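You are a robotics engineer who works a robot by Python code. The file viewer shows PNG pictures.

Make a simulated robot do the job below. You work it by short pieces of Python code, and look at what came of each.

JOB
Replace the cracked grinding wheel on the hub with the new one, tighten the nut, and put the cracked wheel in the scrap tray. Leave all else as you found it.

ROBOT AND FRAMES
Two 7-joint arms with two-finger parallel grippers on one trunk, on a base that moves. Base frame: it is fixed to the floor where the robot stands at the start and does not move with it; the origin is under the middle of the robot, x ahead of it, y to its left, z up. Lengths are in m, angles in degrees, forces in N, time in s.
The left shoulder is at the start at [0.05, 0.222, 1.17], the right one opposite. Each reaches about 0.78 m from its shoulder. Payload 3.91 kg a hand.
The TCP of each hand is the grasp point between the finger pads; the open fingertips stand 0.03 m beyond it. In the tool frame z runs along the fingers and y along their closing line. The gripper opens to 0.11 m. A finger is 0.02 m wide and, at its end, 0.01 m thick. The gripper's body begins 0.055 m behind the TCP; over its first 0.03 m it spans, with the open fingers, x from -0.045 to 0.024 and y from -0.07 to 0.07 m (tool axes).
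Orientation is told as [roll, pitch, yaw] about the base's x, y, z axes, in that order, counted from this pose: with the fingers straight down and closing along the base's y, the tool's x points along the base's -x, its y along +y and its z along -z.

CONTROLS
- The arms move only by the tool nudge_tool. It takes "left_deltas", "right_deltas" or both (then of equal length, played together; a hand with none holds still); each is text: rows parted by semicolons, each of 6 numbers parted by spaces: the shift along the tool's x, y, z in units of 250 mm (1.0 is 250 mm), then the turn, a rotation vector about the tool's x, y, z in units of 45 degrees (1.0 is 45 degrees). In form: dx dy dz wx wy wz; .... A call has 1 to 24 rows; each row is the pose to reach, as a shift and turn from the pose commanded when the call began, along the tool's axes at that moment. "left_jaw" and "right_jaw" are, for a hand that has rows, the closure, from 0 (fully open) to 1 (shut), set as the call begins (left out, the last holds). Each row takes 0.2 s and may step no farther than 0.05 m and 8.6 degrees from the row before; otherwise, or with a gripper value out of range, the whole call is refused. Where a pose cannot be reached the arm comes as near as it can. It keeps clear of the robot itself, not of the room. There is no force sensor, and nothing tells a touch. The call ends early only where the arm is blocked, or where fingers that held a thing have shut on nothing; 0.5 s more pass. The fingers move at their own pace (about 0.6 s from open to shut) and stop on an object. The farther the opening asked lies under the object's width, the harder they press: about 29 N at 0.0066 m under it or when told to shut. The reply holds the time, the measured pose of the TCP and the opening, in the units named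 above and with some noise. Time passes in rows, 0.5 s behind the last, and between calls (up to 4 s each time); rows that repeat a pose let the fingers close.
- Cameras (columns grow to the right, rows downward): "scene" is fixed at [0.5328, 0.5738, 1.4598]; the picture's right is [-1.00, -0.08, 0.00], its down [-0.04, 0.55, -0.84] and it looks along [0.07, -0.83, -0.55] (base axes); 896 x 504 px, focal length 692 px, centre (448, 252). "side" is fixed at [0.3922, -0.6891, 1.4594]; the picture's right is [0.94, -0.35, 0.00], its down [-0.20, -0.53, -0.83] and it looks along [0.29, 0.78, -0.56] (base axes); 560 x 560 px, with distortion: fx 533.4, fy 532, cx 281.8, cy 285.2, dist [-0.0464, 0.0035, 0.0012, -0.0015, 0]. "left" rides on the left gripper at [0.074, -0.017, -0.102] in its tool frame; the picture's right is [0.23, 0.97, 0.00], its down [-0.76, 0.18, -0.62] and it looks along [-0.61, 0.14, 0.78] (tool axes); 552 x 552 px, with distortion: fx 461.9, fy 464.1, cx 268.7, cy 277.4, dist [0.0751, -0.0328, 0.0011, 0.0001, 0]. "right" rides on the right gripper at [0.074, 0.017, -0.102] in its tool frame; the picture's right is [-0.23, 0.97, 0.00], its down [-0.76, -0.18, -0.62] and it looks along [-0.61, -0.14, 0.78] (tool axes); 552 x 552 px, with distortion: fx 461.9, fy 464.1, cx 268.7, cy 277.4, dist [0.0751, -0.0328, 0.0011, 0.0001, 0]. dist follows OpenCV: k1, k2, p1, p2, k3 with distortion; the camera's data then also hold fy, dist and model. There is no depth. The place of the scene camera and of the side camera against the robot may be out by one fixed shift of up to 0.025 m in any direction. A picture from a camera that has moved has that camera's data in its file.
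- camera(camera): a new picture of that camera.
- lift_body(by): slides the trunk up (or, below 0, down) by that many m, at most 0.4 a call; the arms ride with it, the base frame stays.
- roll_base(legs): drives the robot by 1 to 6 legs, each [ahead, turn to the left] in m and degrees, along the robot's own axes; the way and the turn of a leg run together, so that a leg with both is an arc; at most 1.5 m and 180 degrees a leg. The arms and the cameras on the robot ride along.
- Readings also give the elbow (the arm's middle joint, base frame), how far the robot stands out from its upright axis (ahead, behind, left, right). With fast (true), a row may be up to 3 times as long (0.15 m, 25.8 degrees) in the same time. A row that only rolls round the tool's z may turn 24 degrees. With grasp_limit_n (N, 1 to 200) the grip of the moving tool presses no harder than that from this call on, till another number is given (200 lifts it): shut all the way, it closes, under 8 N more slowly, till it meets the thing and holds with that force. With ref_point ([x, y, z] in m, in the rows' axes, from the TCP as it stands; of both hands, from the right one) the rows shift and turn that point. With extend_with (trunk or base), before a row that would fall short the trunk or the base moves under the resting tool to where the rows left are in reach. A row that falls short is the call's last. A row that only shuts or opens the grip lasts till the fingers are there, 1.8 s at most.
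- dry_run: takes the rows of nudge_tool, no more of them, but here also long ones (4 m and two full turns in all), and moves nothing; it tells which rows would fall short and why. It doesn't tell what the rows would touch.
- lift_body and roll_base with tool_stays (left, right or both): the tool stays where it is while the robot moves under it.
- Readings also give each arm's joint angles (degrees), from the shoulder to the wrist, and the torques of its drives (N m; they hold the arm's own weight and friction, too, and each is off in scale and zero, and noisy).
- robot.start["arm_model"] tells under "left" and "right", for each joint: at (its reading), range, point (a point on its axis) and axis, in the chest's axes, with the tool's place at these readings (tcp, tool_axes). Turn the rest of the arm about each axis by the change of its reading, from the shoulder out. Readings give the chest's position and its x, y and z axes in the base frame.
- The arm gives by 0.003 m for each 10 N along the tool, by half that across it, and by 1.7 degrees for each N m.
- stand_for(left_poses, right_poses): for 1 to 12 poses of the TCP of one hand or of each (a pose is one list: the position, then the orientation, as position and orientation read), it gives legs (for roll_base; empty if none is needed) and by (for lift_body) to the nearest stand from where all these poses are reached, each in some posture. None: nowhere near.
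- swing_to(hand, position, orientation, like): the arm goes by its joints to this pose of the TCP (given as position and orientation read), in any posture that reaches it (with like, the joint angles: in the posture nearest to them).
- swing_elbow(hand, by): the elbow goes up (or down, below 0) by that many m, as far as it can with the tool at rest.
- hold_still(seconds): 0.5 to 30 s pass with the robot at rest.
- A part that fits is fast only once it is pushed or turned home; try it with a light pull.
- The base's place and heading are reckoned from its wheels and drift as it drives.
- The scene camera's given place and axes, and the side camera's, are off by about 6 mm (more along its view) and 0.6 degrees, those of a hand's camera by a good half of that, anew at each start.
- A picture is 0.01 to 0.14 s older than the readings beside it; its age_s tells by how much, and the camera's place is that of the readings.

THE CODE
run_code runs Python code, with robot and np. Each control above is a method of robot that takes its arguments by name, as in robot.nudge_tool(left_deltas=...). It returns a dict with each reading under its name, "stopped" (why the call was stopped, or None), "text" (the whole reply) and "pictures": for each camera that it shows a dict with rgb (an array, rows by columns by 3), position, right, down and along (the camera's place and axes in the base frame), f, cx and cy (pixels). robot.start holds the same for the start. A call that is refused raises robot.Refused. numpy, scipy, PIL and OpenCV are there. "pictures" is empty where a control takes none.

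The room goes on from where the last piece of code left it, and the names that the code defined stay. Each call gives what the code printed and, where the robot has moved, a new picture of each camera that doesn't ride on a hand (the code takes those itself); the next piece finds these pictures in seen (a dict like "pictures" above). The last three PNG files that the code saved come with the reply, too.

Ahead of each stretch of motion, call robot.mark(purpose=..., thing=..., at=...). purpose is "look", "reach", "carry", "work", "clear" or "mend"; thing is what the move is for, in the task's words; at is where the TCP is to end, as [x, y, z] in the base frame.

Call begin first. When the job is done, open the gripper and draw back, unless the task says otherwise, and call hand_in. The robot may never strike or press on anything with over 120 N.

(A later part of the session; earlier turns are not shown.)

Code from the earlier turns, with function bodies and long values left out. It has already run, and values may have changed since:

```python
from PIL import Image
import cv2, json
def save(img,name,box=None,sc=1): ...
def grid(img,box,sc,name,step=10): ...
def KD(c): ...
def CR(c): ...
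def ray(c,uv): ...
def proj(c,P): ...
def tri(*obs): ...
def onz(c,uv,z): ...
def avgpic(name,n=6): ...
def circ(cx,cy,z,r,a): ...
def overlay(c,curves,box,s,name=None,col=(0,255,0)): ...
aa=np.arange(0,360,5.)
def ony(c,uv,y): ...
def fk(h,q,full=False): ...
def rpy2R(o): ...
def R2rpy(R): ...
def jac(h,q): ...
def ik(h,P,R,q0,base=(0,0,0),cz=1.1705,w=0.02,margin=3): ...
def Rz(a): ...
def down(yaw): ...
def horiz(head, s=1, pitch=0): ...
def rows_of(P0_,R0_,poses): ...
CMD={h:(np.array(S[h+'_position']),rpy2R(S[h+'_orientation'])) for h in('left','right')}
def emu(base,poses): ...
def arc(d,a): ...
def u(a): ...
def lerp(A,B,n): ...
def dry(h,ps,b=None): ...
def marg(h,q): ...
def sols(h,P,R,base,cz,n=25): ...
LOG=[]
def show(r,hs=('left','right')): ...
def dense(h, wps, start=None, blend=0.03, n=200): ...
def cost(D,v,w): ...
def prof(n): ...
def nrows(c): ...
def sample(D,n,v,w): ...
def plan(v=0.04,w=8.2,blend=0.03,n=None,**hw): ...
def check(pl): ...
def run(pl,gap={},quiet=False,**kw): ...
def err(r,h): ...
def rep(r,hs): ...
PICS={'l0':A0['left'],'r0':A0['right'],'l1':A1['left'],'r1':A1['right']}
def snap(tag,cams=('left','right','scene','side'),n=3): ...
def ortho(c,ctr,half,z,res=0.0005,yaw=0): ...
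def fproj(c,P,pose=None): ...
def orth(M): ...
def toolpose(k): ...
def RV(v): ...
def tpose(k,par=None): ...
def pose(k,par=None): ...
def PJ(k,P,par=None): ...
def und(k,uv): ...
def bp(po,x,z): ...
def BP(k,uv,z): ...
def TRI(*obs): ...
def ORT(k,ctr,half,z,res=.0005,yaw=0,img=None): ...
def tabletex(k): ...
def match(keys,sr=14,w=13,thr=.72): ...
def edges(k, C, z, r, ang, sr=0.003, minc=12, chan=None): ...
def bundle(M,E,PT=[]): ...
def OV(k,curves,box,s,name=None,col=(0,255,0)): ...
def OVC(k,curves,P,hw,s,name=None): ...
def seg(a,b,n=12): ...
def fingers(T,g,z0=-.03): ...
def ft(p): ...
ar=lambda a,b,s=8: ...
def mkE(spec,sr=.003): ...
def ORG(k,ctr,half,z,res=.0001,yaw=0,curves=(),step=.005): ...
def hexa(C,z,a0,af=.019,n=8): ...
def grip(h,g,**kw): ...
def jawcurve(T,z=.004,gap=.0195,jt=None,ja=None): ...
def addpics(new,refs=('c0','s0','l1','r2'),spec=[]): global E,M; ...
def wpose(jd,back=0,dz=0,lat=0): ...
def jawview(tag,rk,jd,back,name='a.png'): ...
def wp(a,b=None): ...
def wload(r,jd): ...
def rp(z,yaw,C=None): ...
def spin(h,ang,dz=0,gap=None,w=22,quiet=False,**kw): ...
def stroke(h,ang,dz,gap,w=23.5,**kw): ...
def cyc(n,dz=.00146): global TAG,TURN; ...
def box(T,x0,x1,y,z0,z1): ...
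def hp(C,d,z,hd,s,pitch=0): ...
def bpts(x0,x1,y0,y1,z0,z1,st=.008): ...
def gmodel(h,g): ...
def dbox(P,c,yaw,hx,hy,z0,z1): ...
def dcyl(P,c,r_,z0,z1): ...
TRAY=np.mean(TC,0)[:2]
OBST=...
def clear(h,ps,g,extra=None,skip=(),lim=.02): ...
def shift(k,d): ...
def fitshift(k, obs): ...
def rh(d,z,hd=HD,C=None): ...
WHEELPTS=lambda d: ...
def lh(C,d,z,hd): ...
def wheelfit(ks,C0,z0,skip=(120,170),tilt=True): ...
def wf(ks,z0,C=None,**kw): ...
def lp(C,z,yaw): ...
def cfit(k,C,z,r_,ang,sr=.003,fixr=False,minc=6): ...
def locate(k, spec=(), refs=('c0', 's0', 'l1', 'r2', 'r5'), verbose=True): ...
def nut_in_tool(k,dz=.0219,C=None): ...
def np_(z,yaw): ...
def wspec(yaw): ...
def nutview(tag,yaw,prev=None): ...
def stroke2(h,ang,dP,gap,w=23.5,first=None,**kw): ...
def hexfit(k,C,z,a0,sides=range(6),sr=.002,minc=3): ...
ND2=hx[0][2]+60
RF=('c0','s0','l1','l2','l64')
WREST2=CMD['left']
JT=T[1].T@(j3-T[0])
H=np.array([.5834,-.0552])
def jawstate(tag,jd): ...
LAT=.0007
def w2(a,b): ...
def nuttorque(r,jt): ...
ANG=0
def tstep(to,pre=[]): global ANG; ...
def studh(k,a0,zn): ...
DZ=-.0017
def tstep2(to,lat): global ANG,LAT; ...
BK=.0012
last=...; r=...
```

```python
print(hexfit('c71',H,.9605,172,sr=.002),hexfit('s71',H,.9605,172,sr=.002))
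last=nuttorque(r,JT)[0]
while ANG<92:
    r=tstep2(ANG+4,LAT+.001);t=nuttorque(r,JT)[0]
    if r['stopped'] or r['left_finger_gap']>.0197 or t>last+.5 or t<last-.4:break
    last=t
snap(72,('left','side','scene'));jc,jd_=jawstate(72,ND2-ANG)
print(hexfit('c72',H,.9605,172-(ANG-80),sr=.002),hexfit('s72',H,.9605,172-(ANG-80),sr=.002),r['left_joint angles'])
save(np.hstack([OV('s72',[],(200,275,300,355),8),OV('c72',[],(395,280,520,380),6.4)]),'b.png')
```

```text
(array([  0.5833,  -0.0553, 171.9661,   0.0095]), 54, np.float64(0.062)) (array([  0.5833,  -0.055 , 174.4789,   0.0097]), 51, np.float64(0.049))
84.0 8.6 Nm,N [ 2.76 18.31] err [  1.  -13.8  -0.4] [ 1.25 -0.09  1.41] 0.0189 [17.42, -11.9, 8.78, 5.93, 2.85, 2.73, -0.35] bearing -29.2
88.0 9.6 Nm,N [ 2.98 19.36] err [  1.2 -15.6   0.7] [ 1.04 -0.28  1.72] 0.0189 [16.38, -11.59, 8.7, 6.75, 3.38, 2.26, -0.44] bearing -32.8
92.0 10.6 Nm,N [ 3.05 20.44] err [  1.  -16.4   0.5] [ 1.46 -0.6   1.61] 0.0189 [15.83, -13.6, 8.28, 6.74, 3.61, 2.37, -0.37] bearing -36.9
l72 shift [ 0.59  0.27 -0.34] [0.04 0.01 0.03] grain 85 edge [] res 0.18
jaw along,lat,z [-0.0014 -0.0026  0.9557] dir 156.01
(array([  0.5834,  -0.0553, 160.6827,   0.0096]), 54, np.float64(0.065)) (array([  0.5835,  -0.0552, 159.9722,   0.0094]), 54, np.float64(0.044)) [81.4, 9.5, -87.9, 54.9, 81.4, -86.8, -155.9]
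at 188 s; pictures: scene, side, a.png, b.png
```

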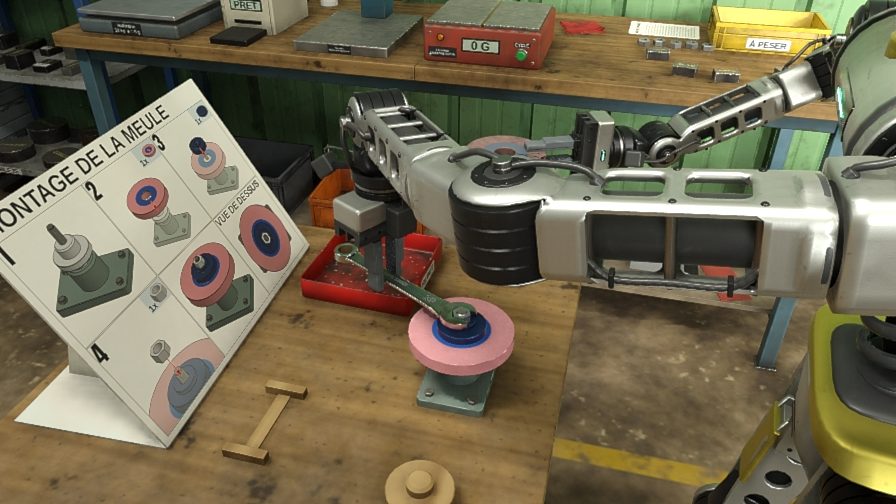

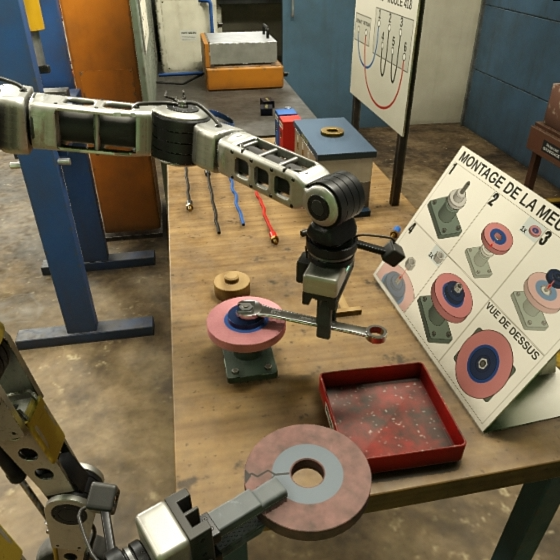

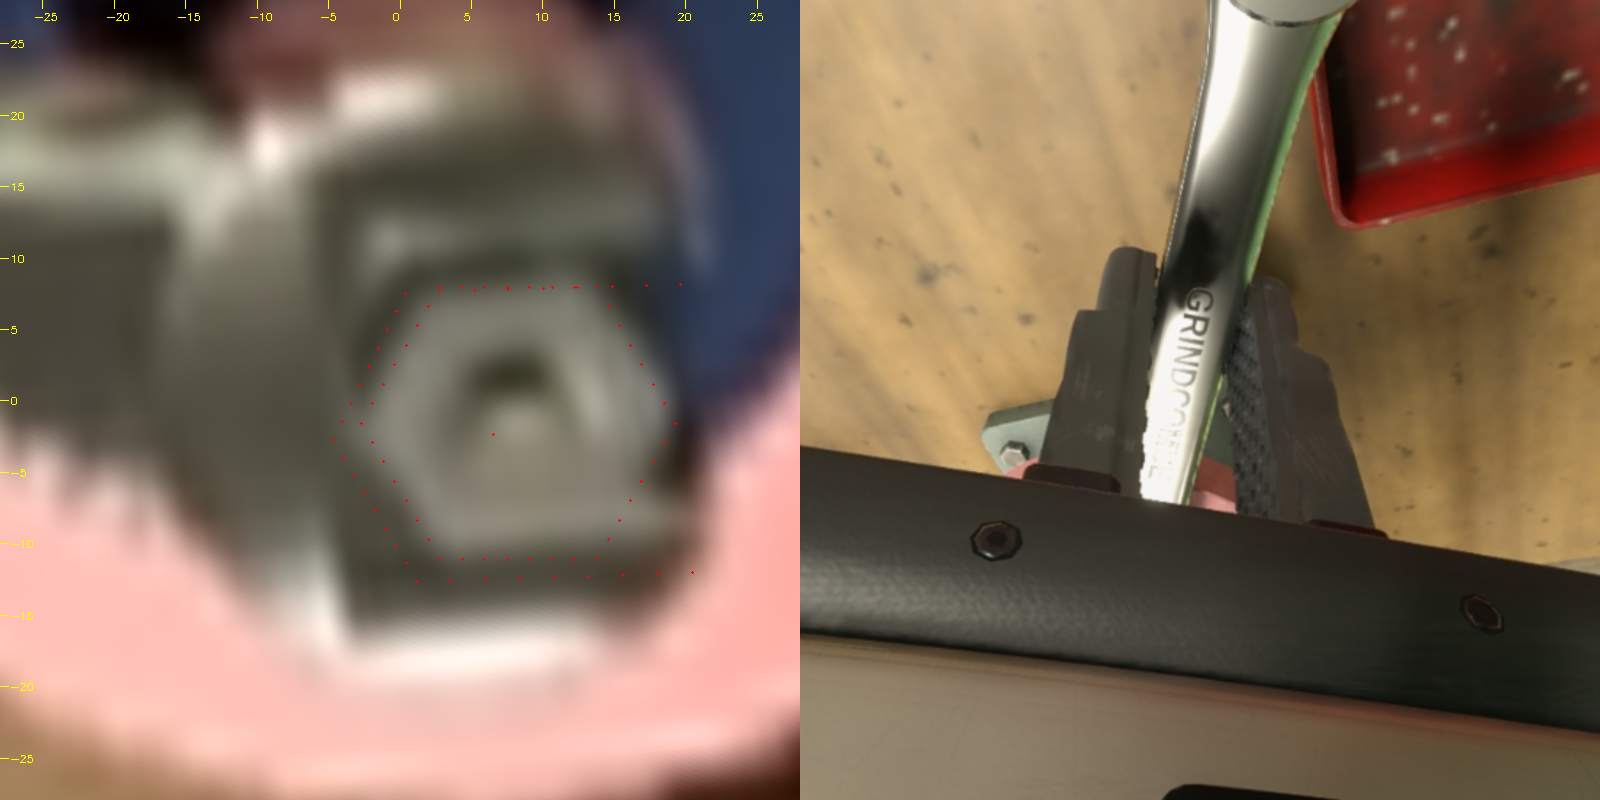

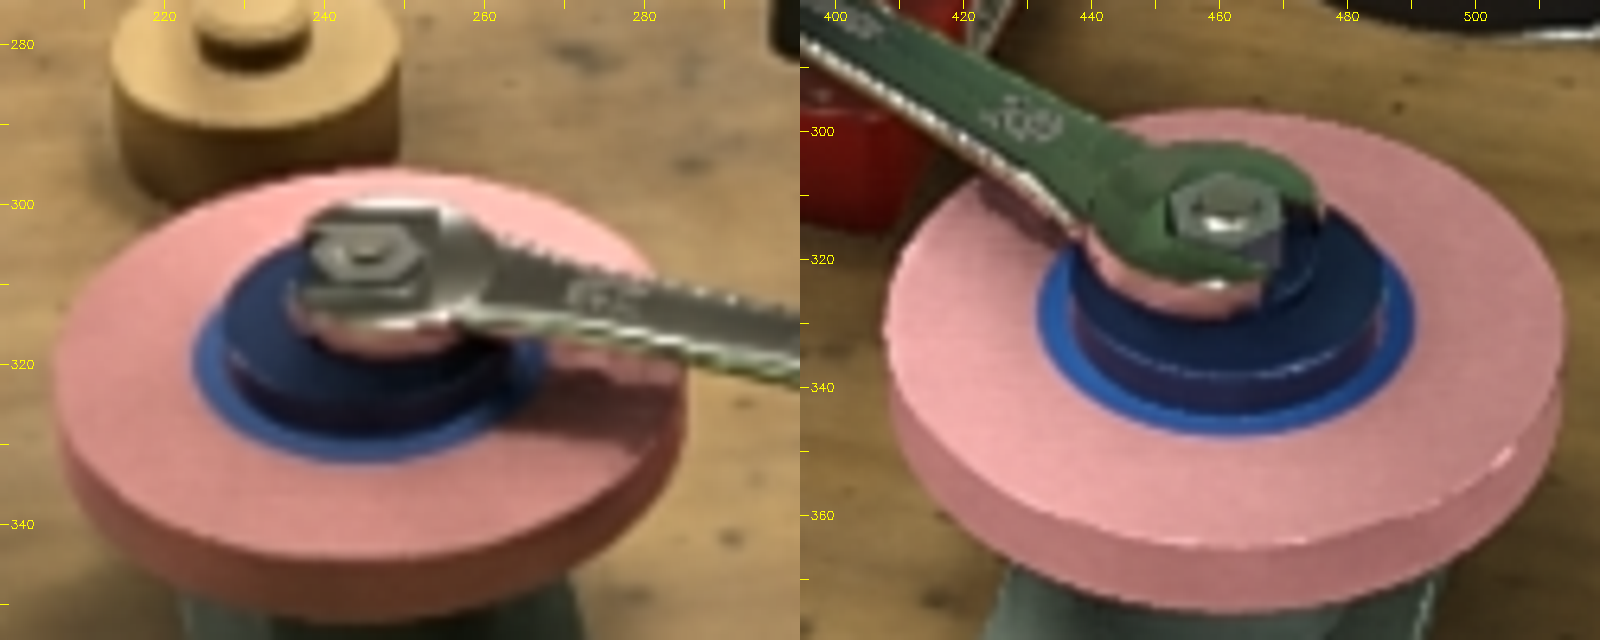

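```python
def greg(q):
    P_,T_,pts,axs=fk('left',np.array(q),True);g=np.array([0,0,9.81]);cols=[]
    for p,nj in((pts[3],3),(pts[5],4),(P_,7)):
        cols.append([axs[j]@np.cross(p-pts[j],g) if j<nj else 0 for j in range(7)])
    return np.array(cols).T
free=[x for x in LOG if x['left_finger_gap']>.025]
X=np.array([greg(x['left_joint angles']) for x in free]);Y=np.array([x['left_joint torques'] for x in free])
co=[np.linalg.lstsq(np.c_[X[:,j],np.ones(len(X))],Y[:,j],rcond=1e-3)[0] for j in range(7)]
for x in LOG[-6:]:
    q=np.array(x['left_joint angles']);Gq=greg(q);dt=np.array(x['left_joint torques'])-[np.r_[Gq[j],1]@co[j] for j in range(7)]
    J_,P_,T_,pts=jac('left',q);pw=P_+T_@[0,0,JT[2]];J_[:3]=np.cross(J_[3:].T,pw-pts).T
    A=np.c_[J_[:3].T,J_[5]]
    w=np.linalg.lstsq(A[[0,1,2,3,6]],dt[[0,1,2,3,6]],rcond=None)[0];F=T_.T@w[:3]
    print(F.round(1),'Nm by arm',round(-w[3]-JT[0]*F[1],2),'by wrist',round(nuttorque(x,JT)[0],2))
```

```text
[ 1.3 15.4 -0.4] Nm by arm 2.38 by wrist 2.16
[ 8.2 17.8  1.1] Nm by arm 2.83 by wrist 2.4
[ 5.4 17.2 -0.3] Nm by arm 2.81 by wrist 2.58
[ 4.1 19.  -1. ] Nm by arm 2.86 by wrist 2.76
[-3.7 18.7 -3.9] Nm by arm 2.75 by wrist 2.98
[ 6.1 21.   1.2] Nm by arm 3.28 by wrist 3.05
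at 188 s; pictures: none, as the robot has not moved
```

```python
r=tstep2(100,LAT+.0015);snap(73,('side','scene'))
h1=hexfit('c73',H,.9603,153,sr=.002);h2=hexfit('s73',H,.9603,153,sr=.002);print(h1,h2,r['left_joint angles'])
NF=(h1[0][2]*.65+h2[0][2]*.35)-360
assert -212<NF<-198
robot.mark(purpose='clear',thing='nut',at=list(wpose(NF,.03)[0]))
a0=ND2-ANG
r=run({'left':[wpose(a0+(NF-.5-a0)*t,BK+.001*t,DZ+.0008*t,LAT+(.0012-LAT)*t) for t in(.25,.6,.87,1)]});print(np.round(nuttorque(r,JT),2))
snap(74,('left','side','scene'));jc,jd_=jawstate(74,NF)
print(hexfit('c74',H,.9603,NF,sr=.002),hexfit('s74',H,.9603,NF,sr=.002))
save(np.hstack([OV('s74',[],(200,275,300,355),8),OV('c74',[],(395,280,520,380),6.4)]),'b.png')
```

```text
100 12.1 Nm,N [ 3.32 22.18] err [  3.3 -18.1  -0.4] [ 1.09 -0.63  2.02] 0.0188 [14.38, -13.25, 8.82, 7.94, 4.25, 1.83, -0.42] bearing -44.7
(array([  0.5834,  -0.0555, 153.5862,   0.0095]), 54, np.float64(0.072)) (array([  0.5835,  -0.0551, 151.9544,   0.0094]), 54, np.float64(0.052)) [81.3, 8.5, -87.8, 56.4, 81.1, -86.7, -161.1]
left t 189.9 [0.6806, -0.1389, 0.9748] [0.2, 0.1, 137.3] gap 0.0189 err mm [1.8 1.  1. ] deg [-0.21  0.06  0.38] cz 1.2317 
   q [80.9, 10.0, -86.6, 56.3, 81.7, -86.3, -158.2] tq [17.11, -1.06, 4.76, 0.59, -0.06, -0.29, -0.04] el [0.5379, 0.1137, 1.1849]
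[-0.   -0.87]
l74 shift [ 0.11 -0.11  0.38] [ 0.    0.01 -0.01] grain 78 edge [] res 0.17
jaw along,lat,z [-0.0009  0.0001  0.9559] dir 153.1
(array([   0.5834,   -0.0553, -207.6451,    0.0096]), 54, np.float64(0.042)) (array([   0.5833,   -0.0551, -205.2688,    0.0093]), 54, np.float64(0.04))
at 190 s; pictures: scene, side, a.png, b.png
```

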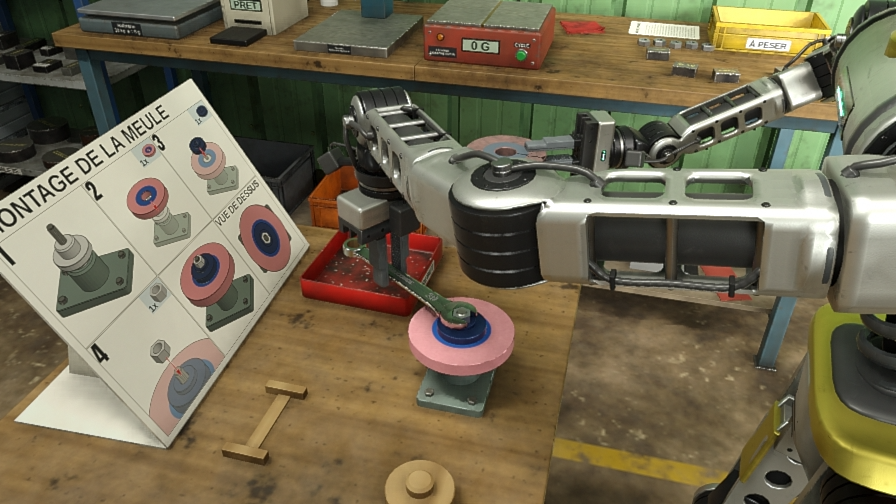

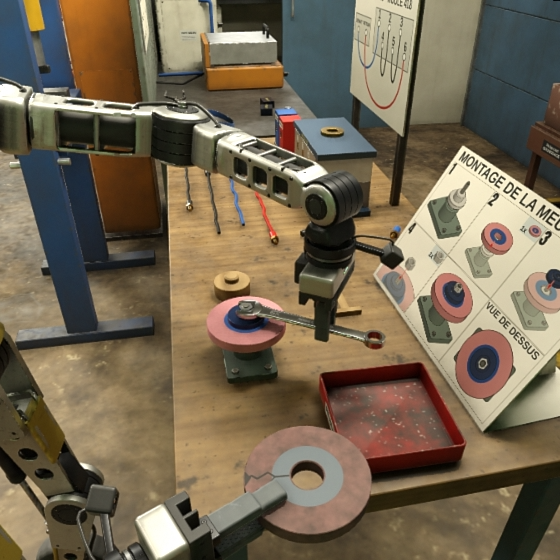

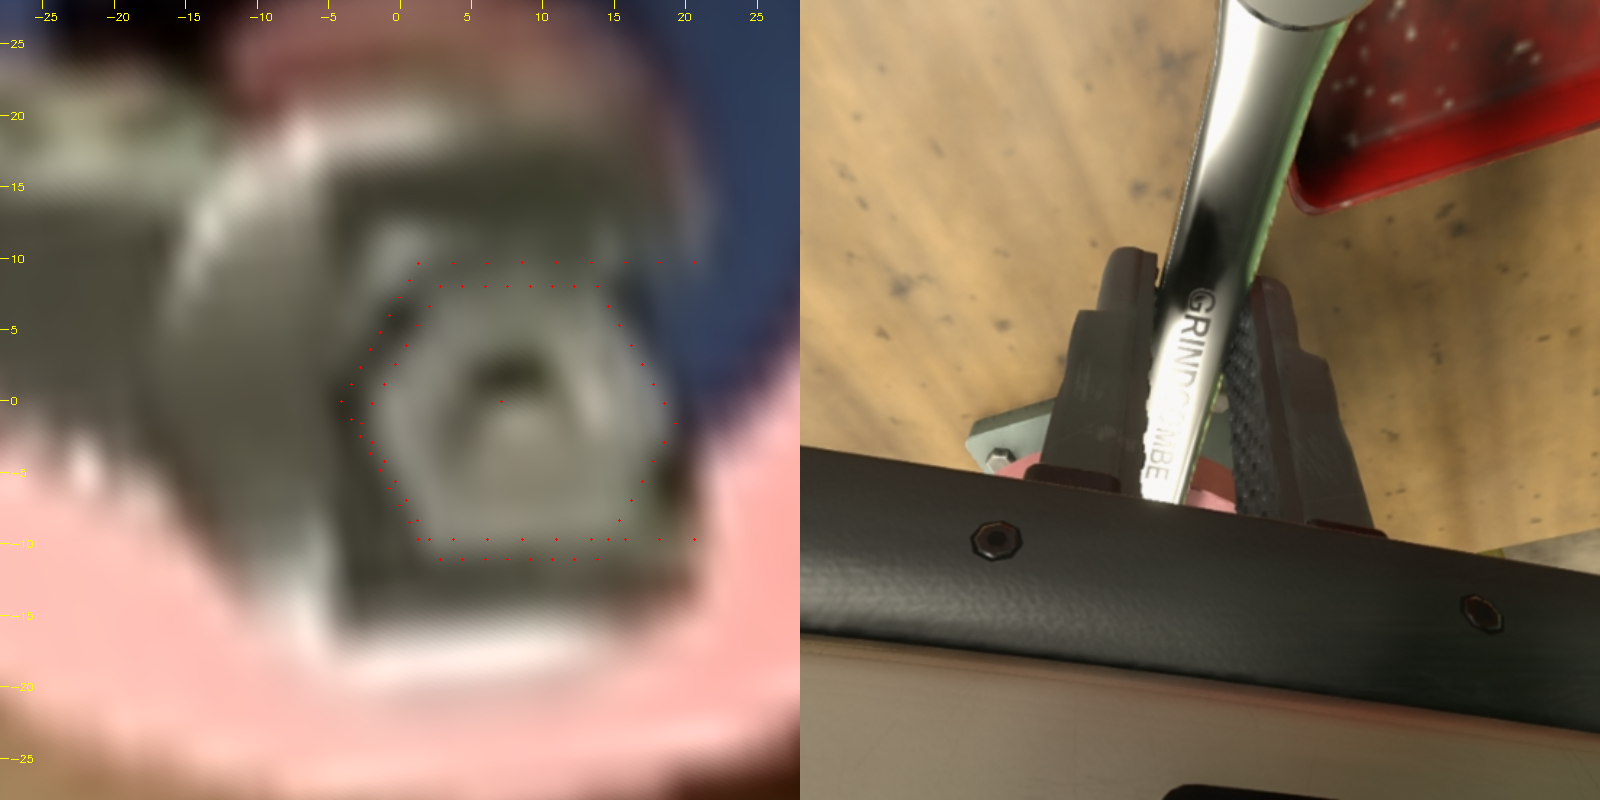

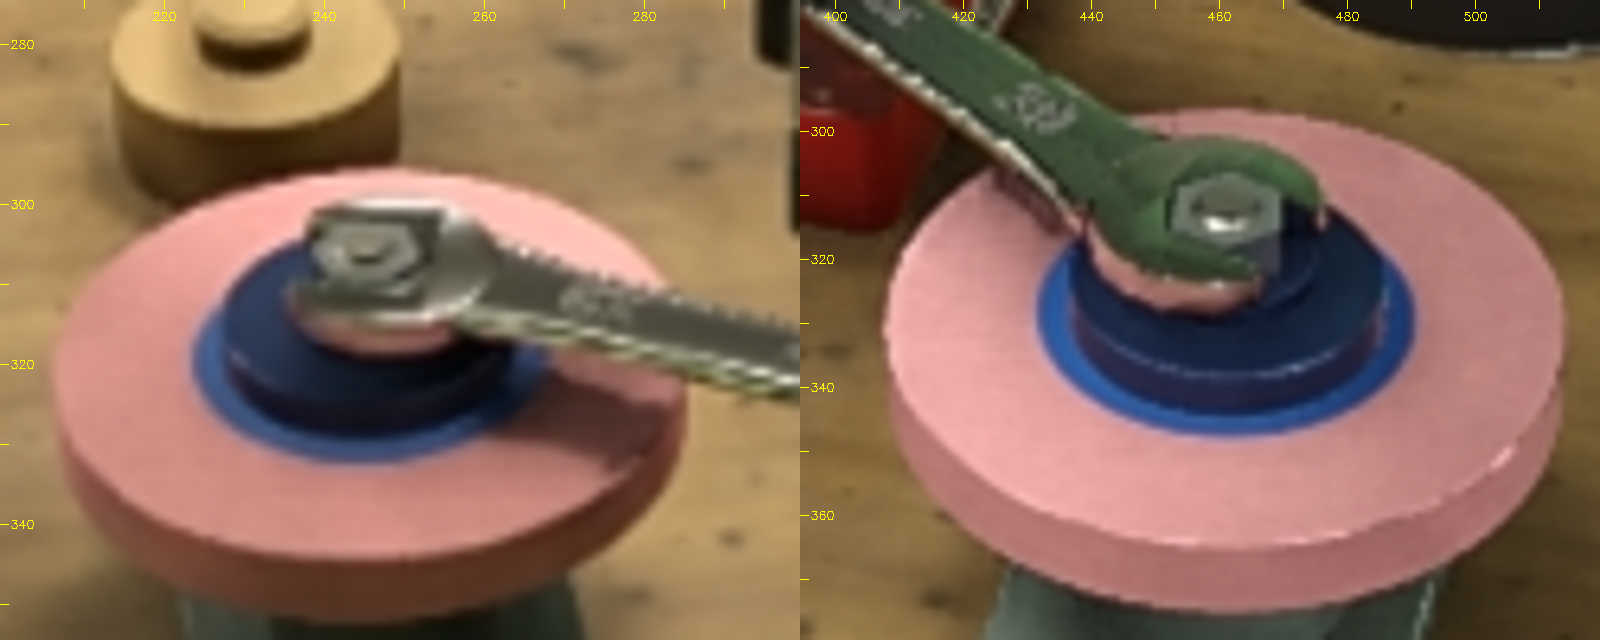

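```python
def wq(jd,b,dz): return wpose(jd,b,dz,.0012)
out=[wq(NF-.5,b,-.0008) for b in(.005,.011,.018,.025)]
Pw2=WREST2[0]+[-.001,.0005,0]
D=dense('left',[wq(NF-.5,.033,.008),wq(-165,.045,.018),([.785,.03,.985],down(-125)),(Pw2+[0,0,.05],WREST2[1]),(Pw2+[0,0,.006],WREST2[1])],start=out[-1],blend=.025)
n=nrows(cost(D,.03,8.3)[-1]);pl={'left':out+sample(D,n,.03,8.3)}
WP=np.vstack([bpts(-.105,.075,-.01,.01,.016,.022),circ(.075,0,.025,.016,aa[::6]),circ(-.125,.004,.0225,.022,ar(-110,111,15))])
cl=clear('left',pl['left'],.019,WP,skip=('new','flange','nut'));ck=check(pl);print(ck,cl)
assert 'every' in ck and all(v[0]>5 for k,v in cl.items())
robot.mark(purpose='carry',thing='wrench',at=list(Pw2))
r=run(pl);snap(75,('left','side','scene'))
T=locate('l75',refs=RF);print(T[0],R2rpy(T[1]),tpose('l66')[0])
save(np.hstack([PICS['l66']['rgb'],PICS['l75']['rgb']]),'a.png')
save(np.hstack([OV(k,[],(305,240,385,345),7) for k in('s66','s75')]),'b.png')
```

```text
22 rows: every row is in reach {('load', 'hubwheel'): (15.7, 1), ('load', 'hub'): (14.6, 1), ('fing', 'table'): (9.9, 22), ('load', 'table'): (14.9, 22)}
left t 194.8 [0.8023, 0.0661, 0.8969] [-0.3, 0.0, -100.7] gap 0.0189 err mm [ 1.   1.9 -1.1] deg [ 0.06  0.29 -0.1 ] cz 1.2313 
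   q [73.8, 18.7, -80.9, 24.3, 80.3, -77.8, -77.0] tq [18.98, 0.16, 2.75, 0.69, 0.0, 0.04, 0.06] el [0.5378, 0.1607, 1.1514]
l75 shift [ 0.32 -0.51 -1.32] [-0.    0.   -0.01] grain 4 edge [] res 0.48
[0.8023 0.0656 0.896 ] [  -0.3022    0.038  -100.7265] [0.803  0.0661 0.8916]
at 195 s; pictures: scene, side, a.png, b.png
```

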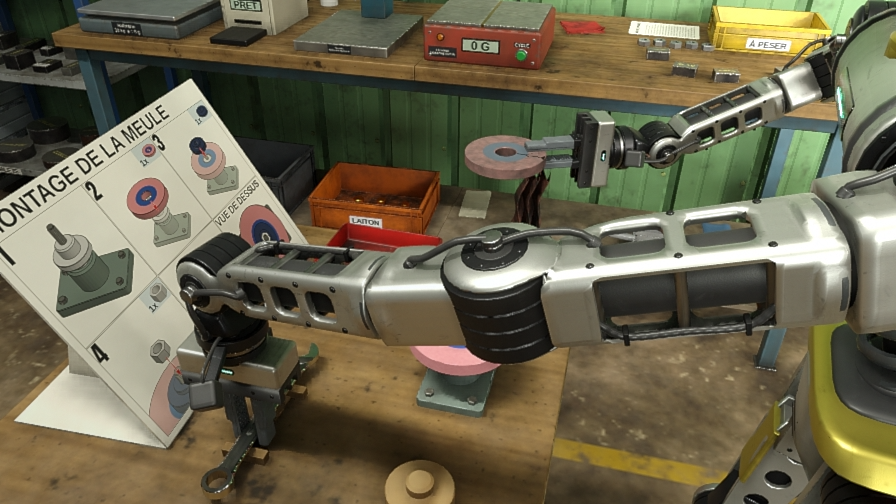

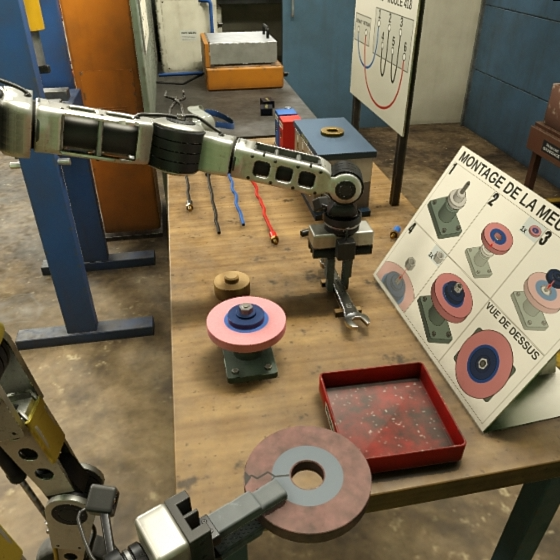

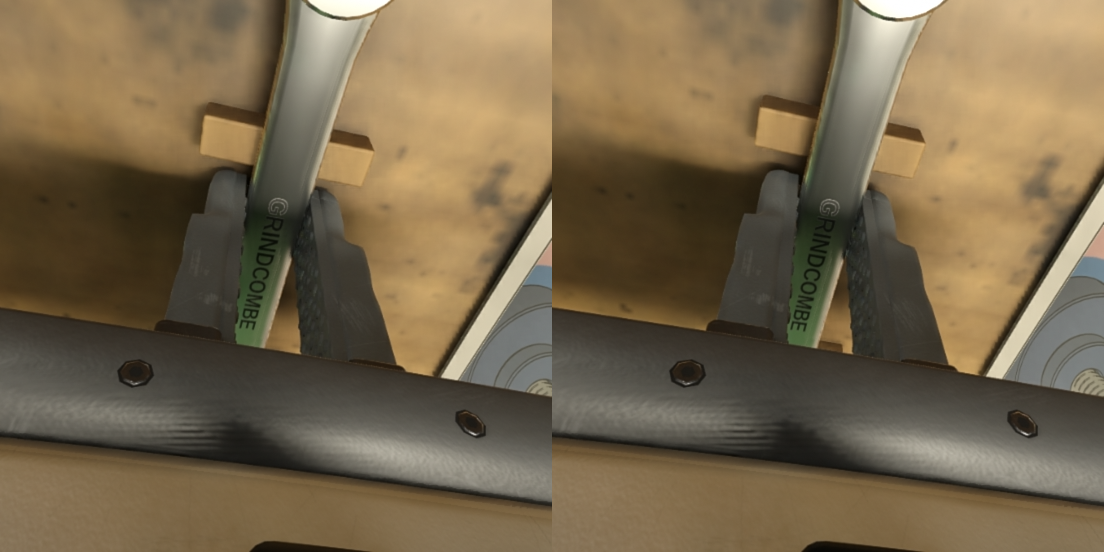

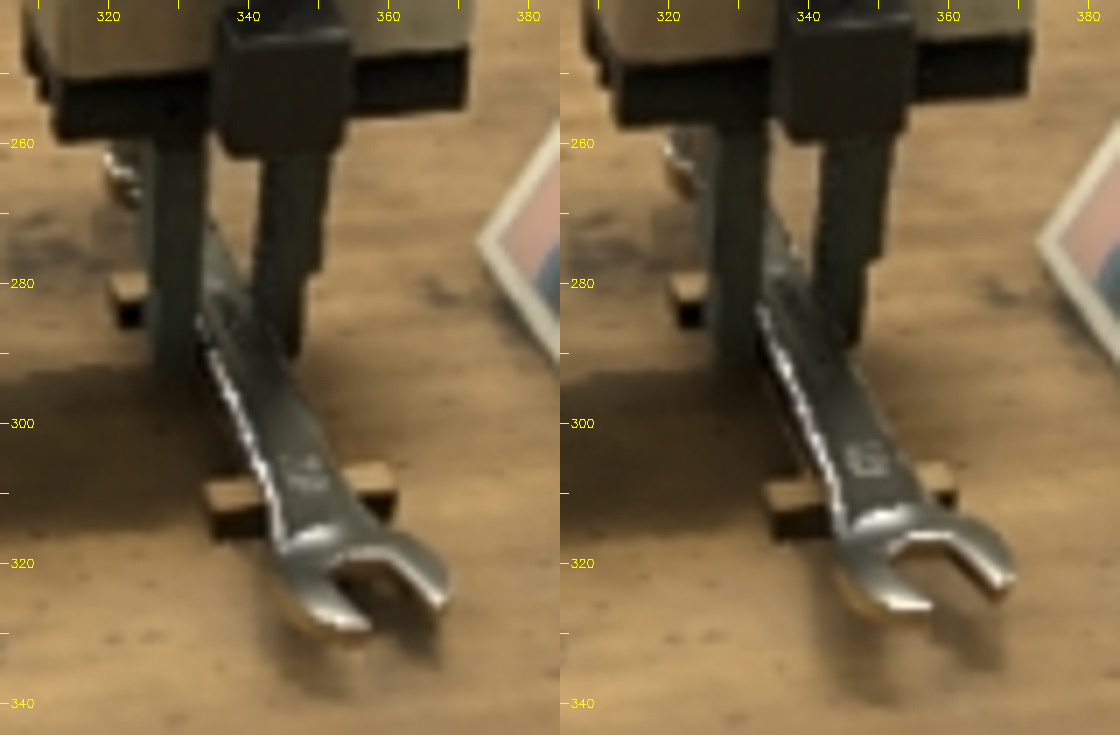

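```python
P,R=CMD['left']
r=run({'left':[(P-[0,0,z],R) for z in(.003,.005)]})
robot.mark(purpose='clear',thing='wrench',at=[.45,.22,1.12])
r=grip('left',.04,quiet=True);snap(76)
def floorz(a,b):
    best=[]
    for z in np.arange(.856,.868,.0005):
        A,B=[ORT(k,TRAY+[0,-.005],.03,z,.001)[0].astype(np.float32)[...,1] for k in(a,b)]
        A,B=[cv2.GaussianBlur(x,(0,0),1)-cv2.GaussianBlur(x,(0,0),4) for x in(A,B)];best.append((np.corrcoef(A.ravel(),B.ravel())[0,1],z))
    return max(best)
print(floorz('c0','s0'),floorz('r1','s0'))
def sq(C,a,z,yaw=-11.6):
    V=circ(*C,z,a*2**.5,yaw+45+np.arange(5)*90.);return np.vstack([seg(V[i],V[i+1],30) for i in range(4)])
cur=[sq(TRAY,.08,.891),sq(TRAY,.078,.861)]
save(np.hstack([OV('c34',cur,(290,210,455,325),5),OV('s0',cur,(310,355,475,485),5)[:575]]),'a.png')
save(np.hstack([ORG(k,TRAY,.1,.891,.00025,-11.6,[sq(TRAY,.08,.891)],step=.02) for k in('c34','s0')]),'b.png')
T=tpose('r76');c_=T[0]+T[1]@[0,.008,.066]
xh=wf(('c76','s76'),c_[2],c_[:2],skip=(170,220));print(T[0]-CMD['right'][0],T[1].T@(xh[:3]-T[0]))
save(np.hstack([OVC(k,[circ(*xh[:3],.0623,aa),fingers(T,.016)],xh[:3],w_,400/w_) for k,w_ in(('c76',50),('s76',80))]),'c.png')
```

```text
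left t 195.7 [0.8016, 0.065, 0.8928] [-0.3, 0.1, -100.7] gap 0.0189 err mm [ 0.3  0.8 -0.2] deg [ 0.15  0.28 -0.1 ] cz 1.2313 
   q [73.4, 18.0, -80.8, 22.9, 80.2, -77.2, -77.7] tq [18.48, -0.07, 2.75, 0.64, 0.02, 0.08, 0.06] el [0.5376, 0.1578, 1.1513]
(np.float64(0.9214023694118447), np.float64(0.8619999999999993)) (np.float64(0.8381500618213886), np.float64(0.8619999999999993))
('c76', 's76') off mm [-4.88 -0.34] top 1.0056 lean deg [0.11 0.09] res 0.2
[ 0.0013  0.0016 -0.0006] [0.0009 0.0063 0.0612]
at 196 s; pictures: scene, side, a.png, b.png, c.png
```

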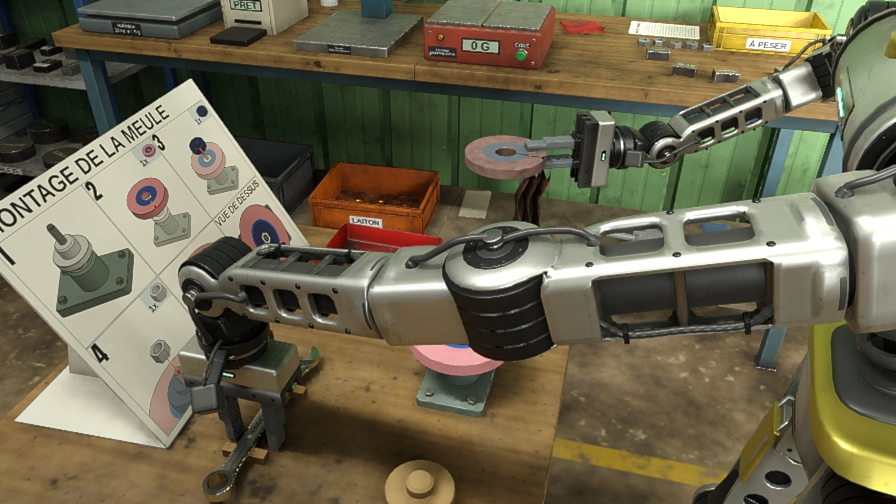

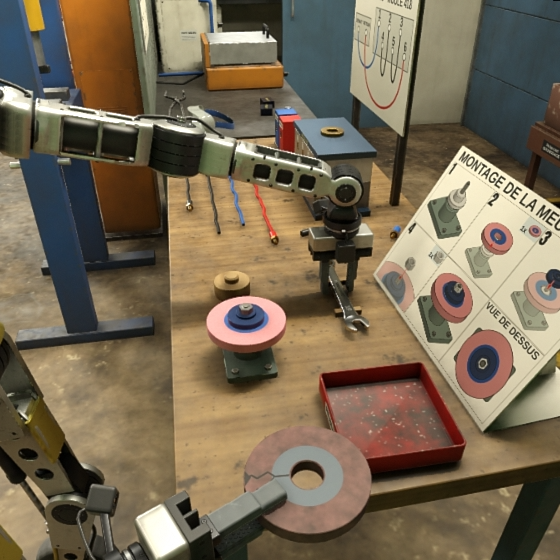

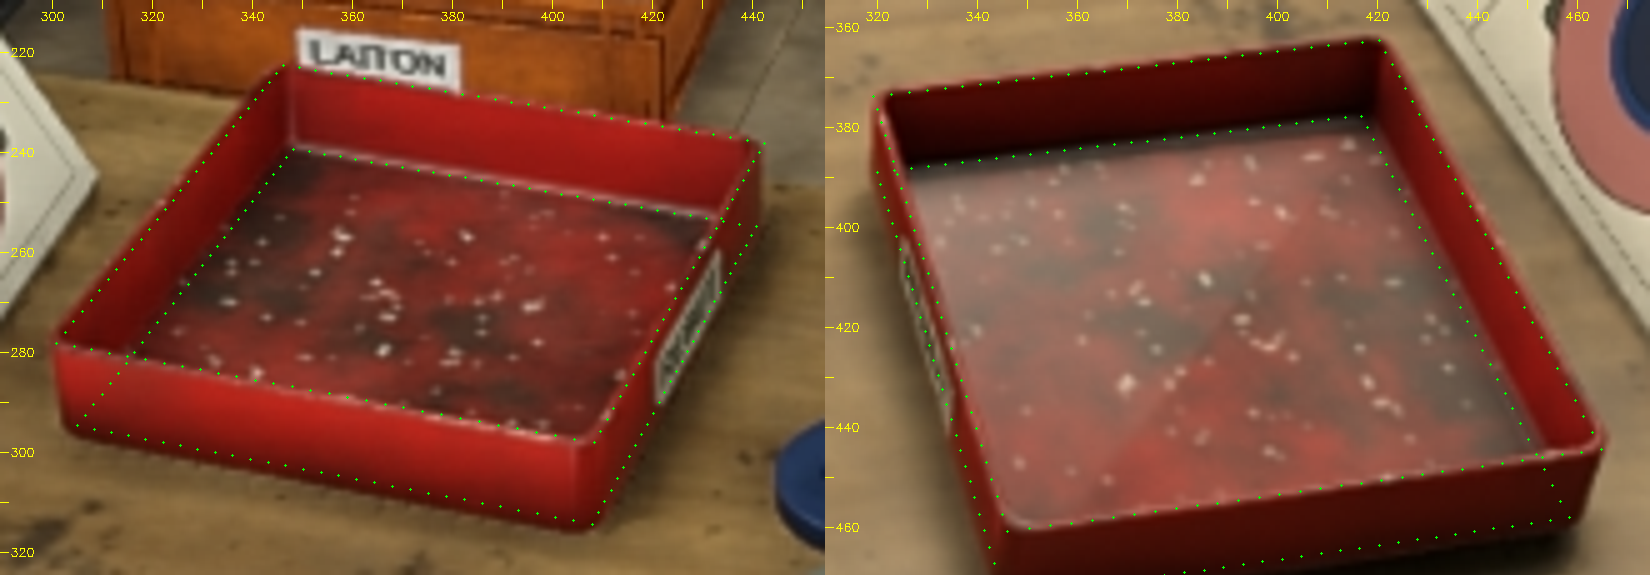

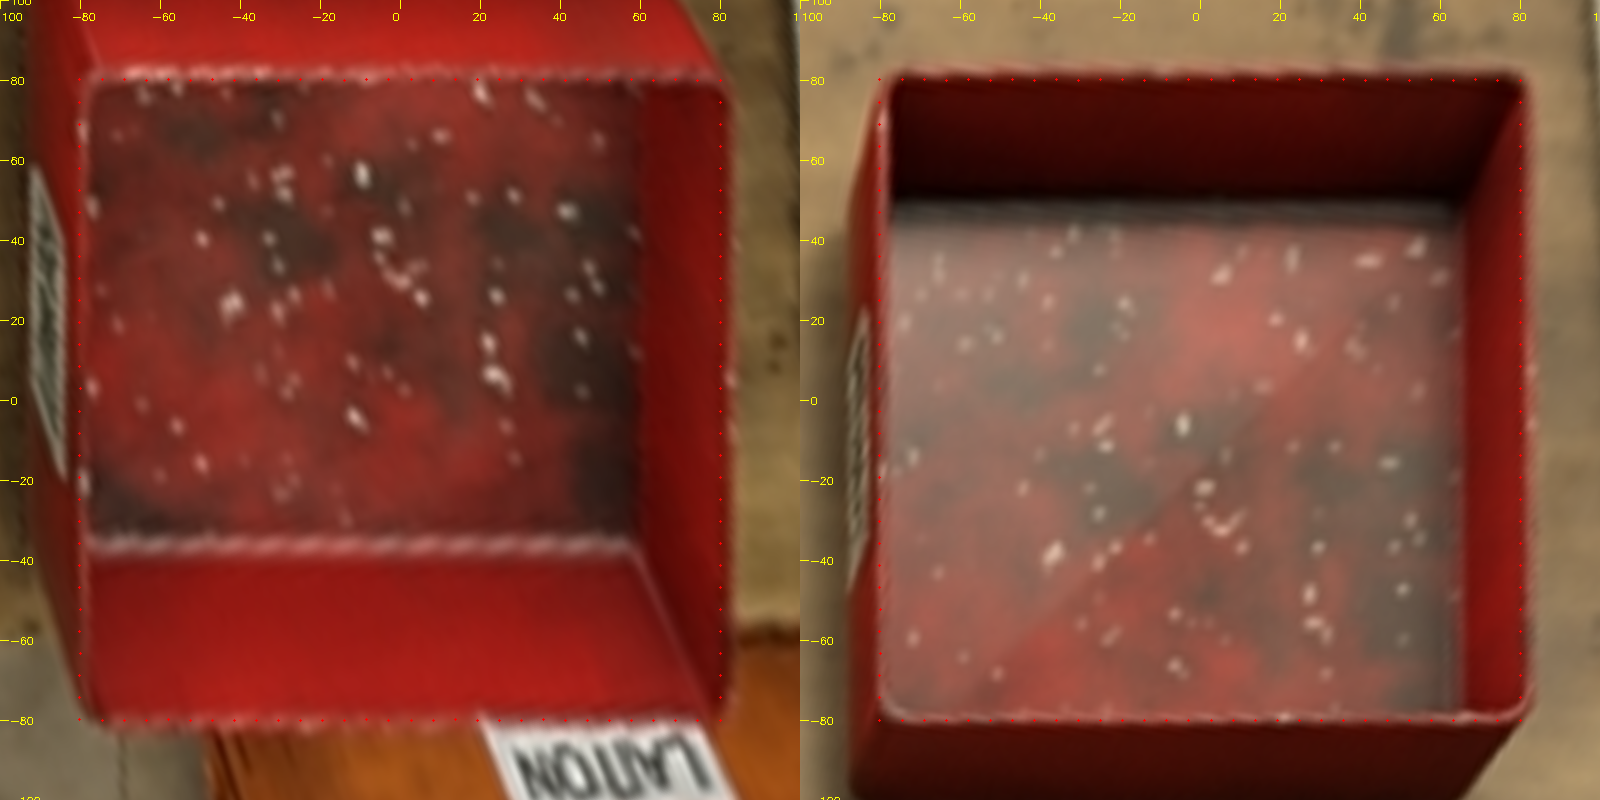

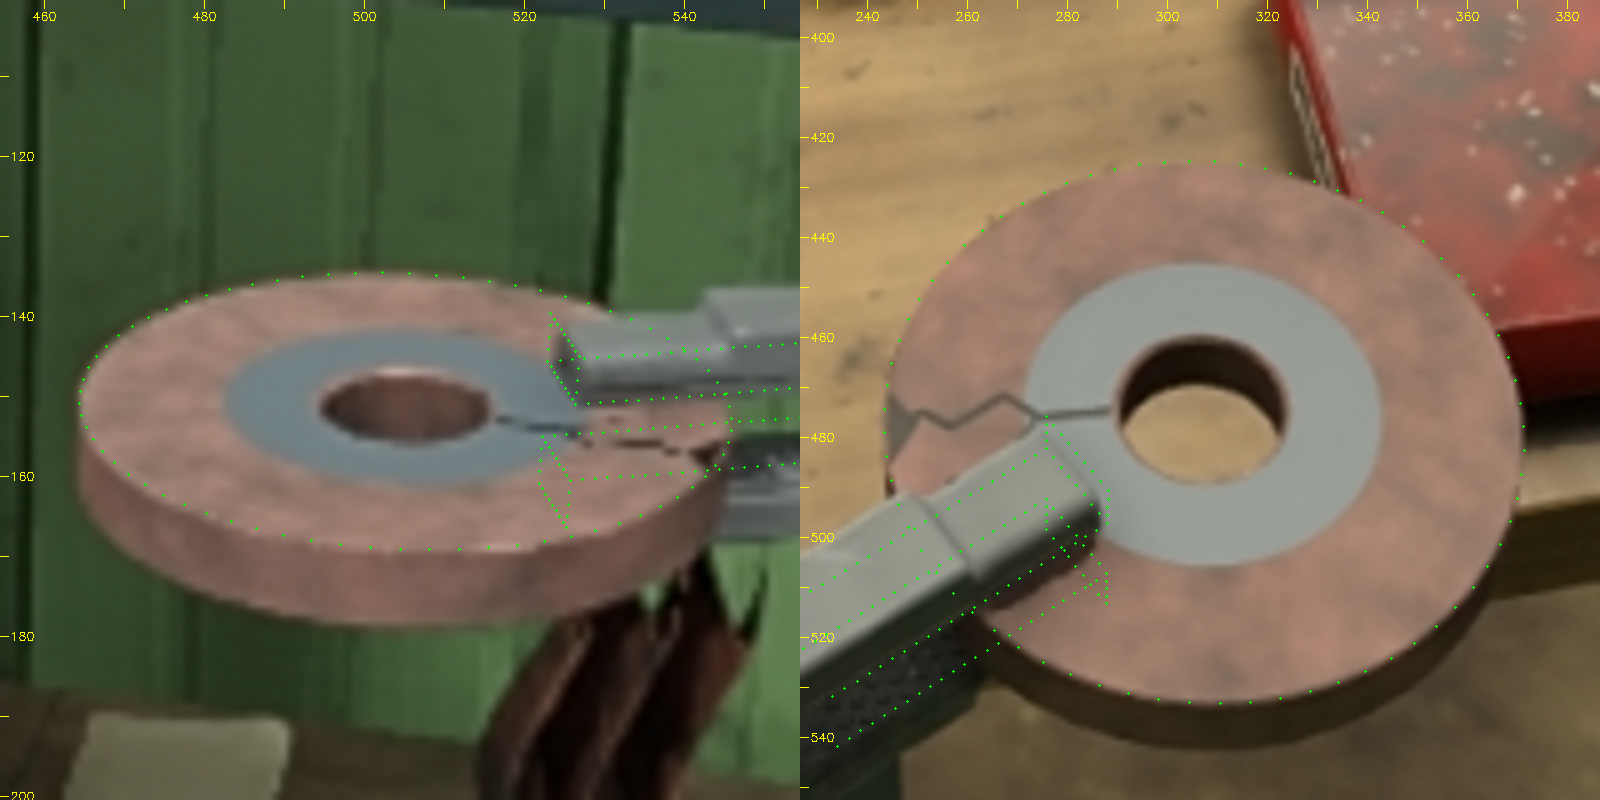

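```python
print(CMD)
print(OBST.keys())
snap('77',['scene','side','right'])
```

```text
{'left': (array([0.8013, 0.0642, 0.893 ]), array([[ 0.184 ,  0.9829,  0.    ],
       [ 0.9829, -0.184 ,  0.    ],
       [ 0.    ,  0.    , -1.    ]])), 'right': (array([ 0.48, -0.42,  1.  ]), array([[-0.2588,  0.    ,  0.9659],
       [ 0.9659,  0.    ,  0.2588],
       [ 0.    ,  1.    , -0.    ]]))}
dict_keys(['table', 'hubwheel', 'hub', 'new', 'stand', 'tray', 'nut', 'flange', 'card', 'held'])
at 196 s; pictures: none, as the robot has not moved
```

```python
Image.fromarray(PICS['c77']['rgb'].astype(np.uint8)).resize((1792,1008),Image.LANCZOS).save('a.png')
Image.fromarray(PICS['s77']['rgb'].astype(np.uint8)).resize((1120,1120),Image.LANCZOS).save('b.png')
Image.fromarray(PICS['r77']['rgb'].astype(np.uint8)).resize((1104,1104),Image.LANCZOS).save('c.png')
print(TRAY)
```

```text
[ 0.7239 -0.2621]
at 196 s; pictures: a.png, b.png, c.png
```

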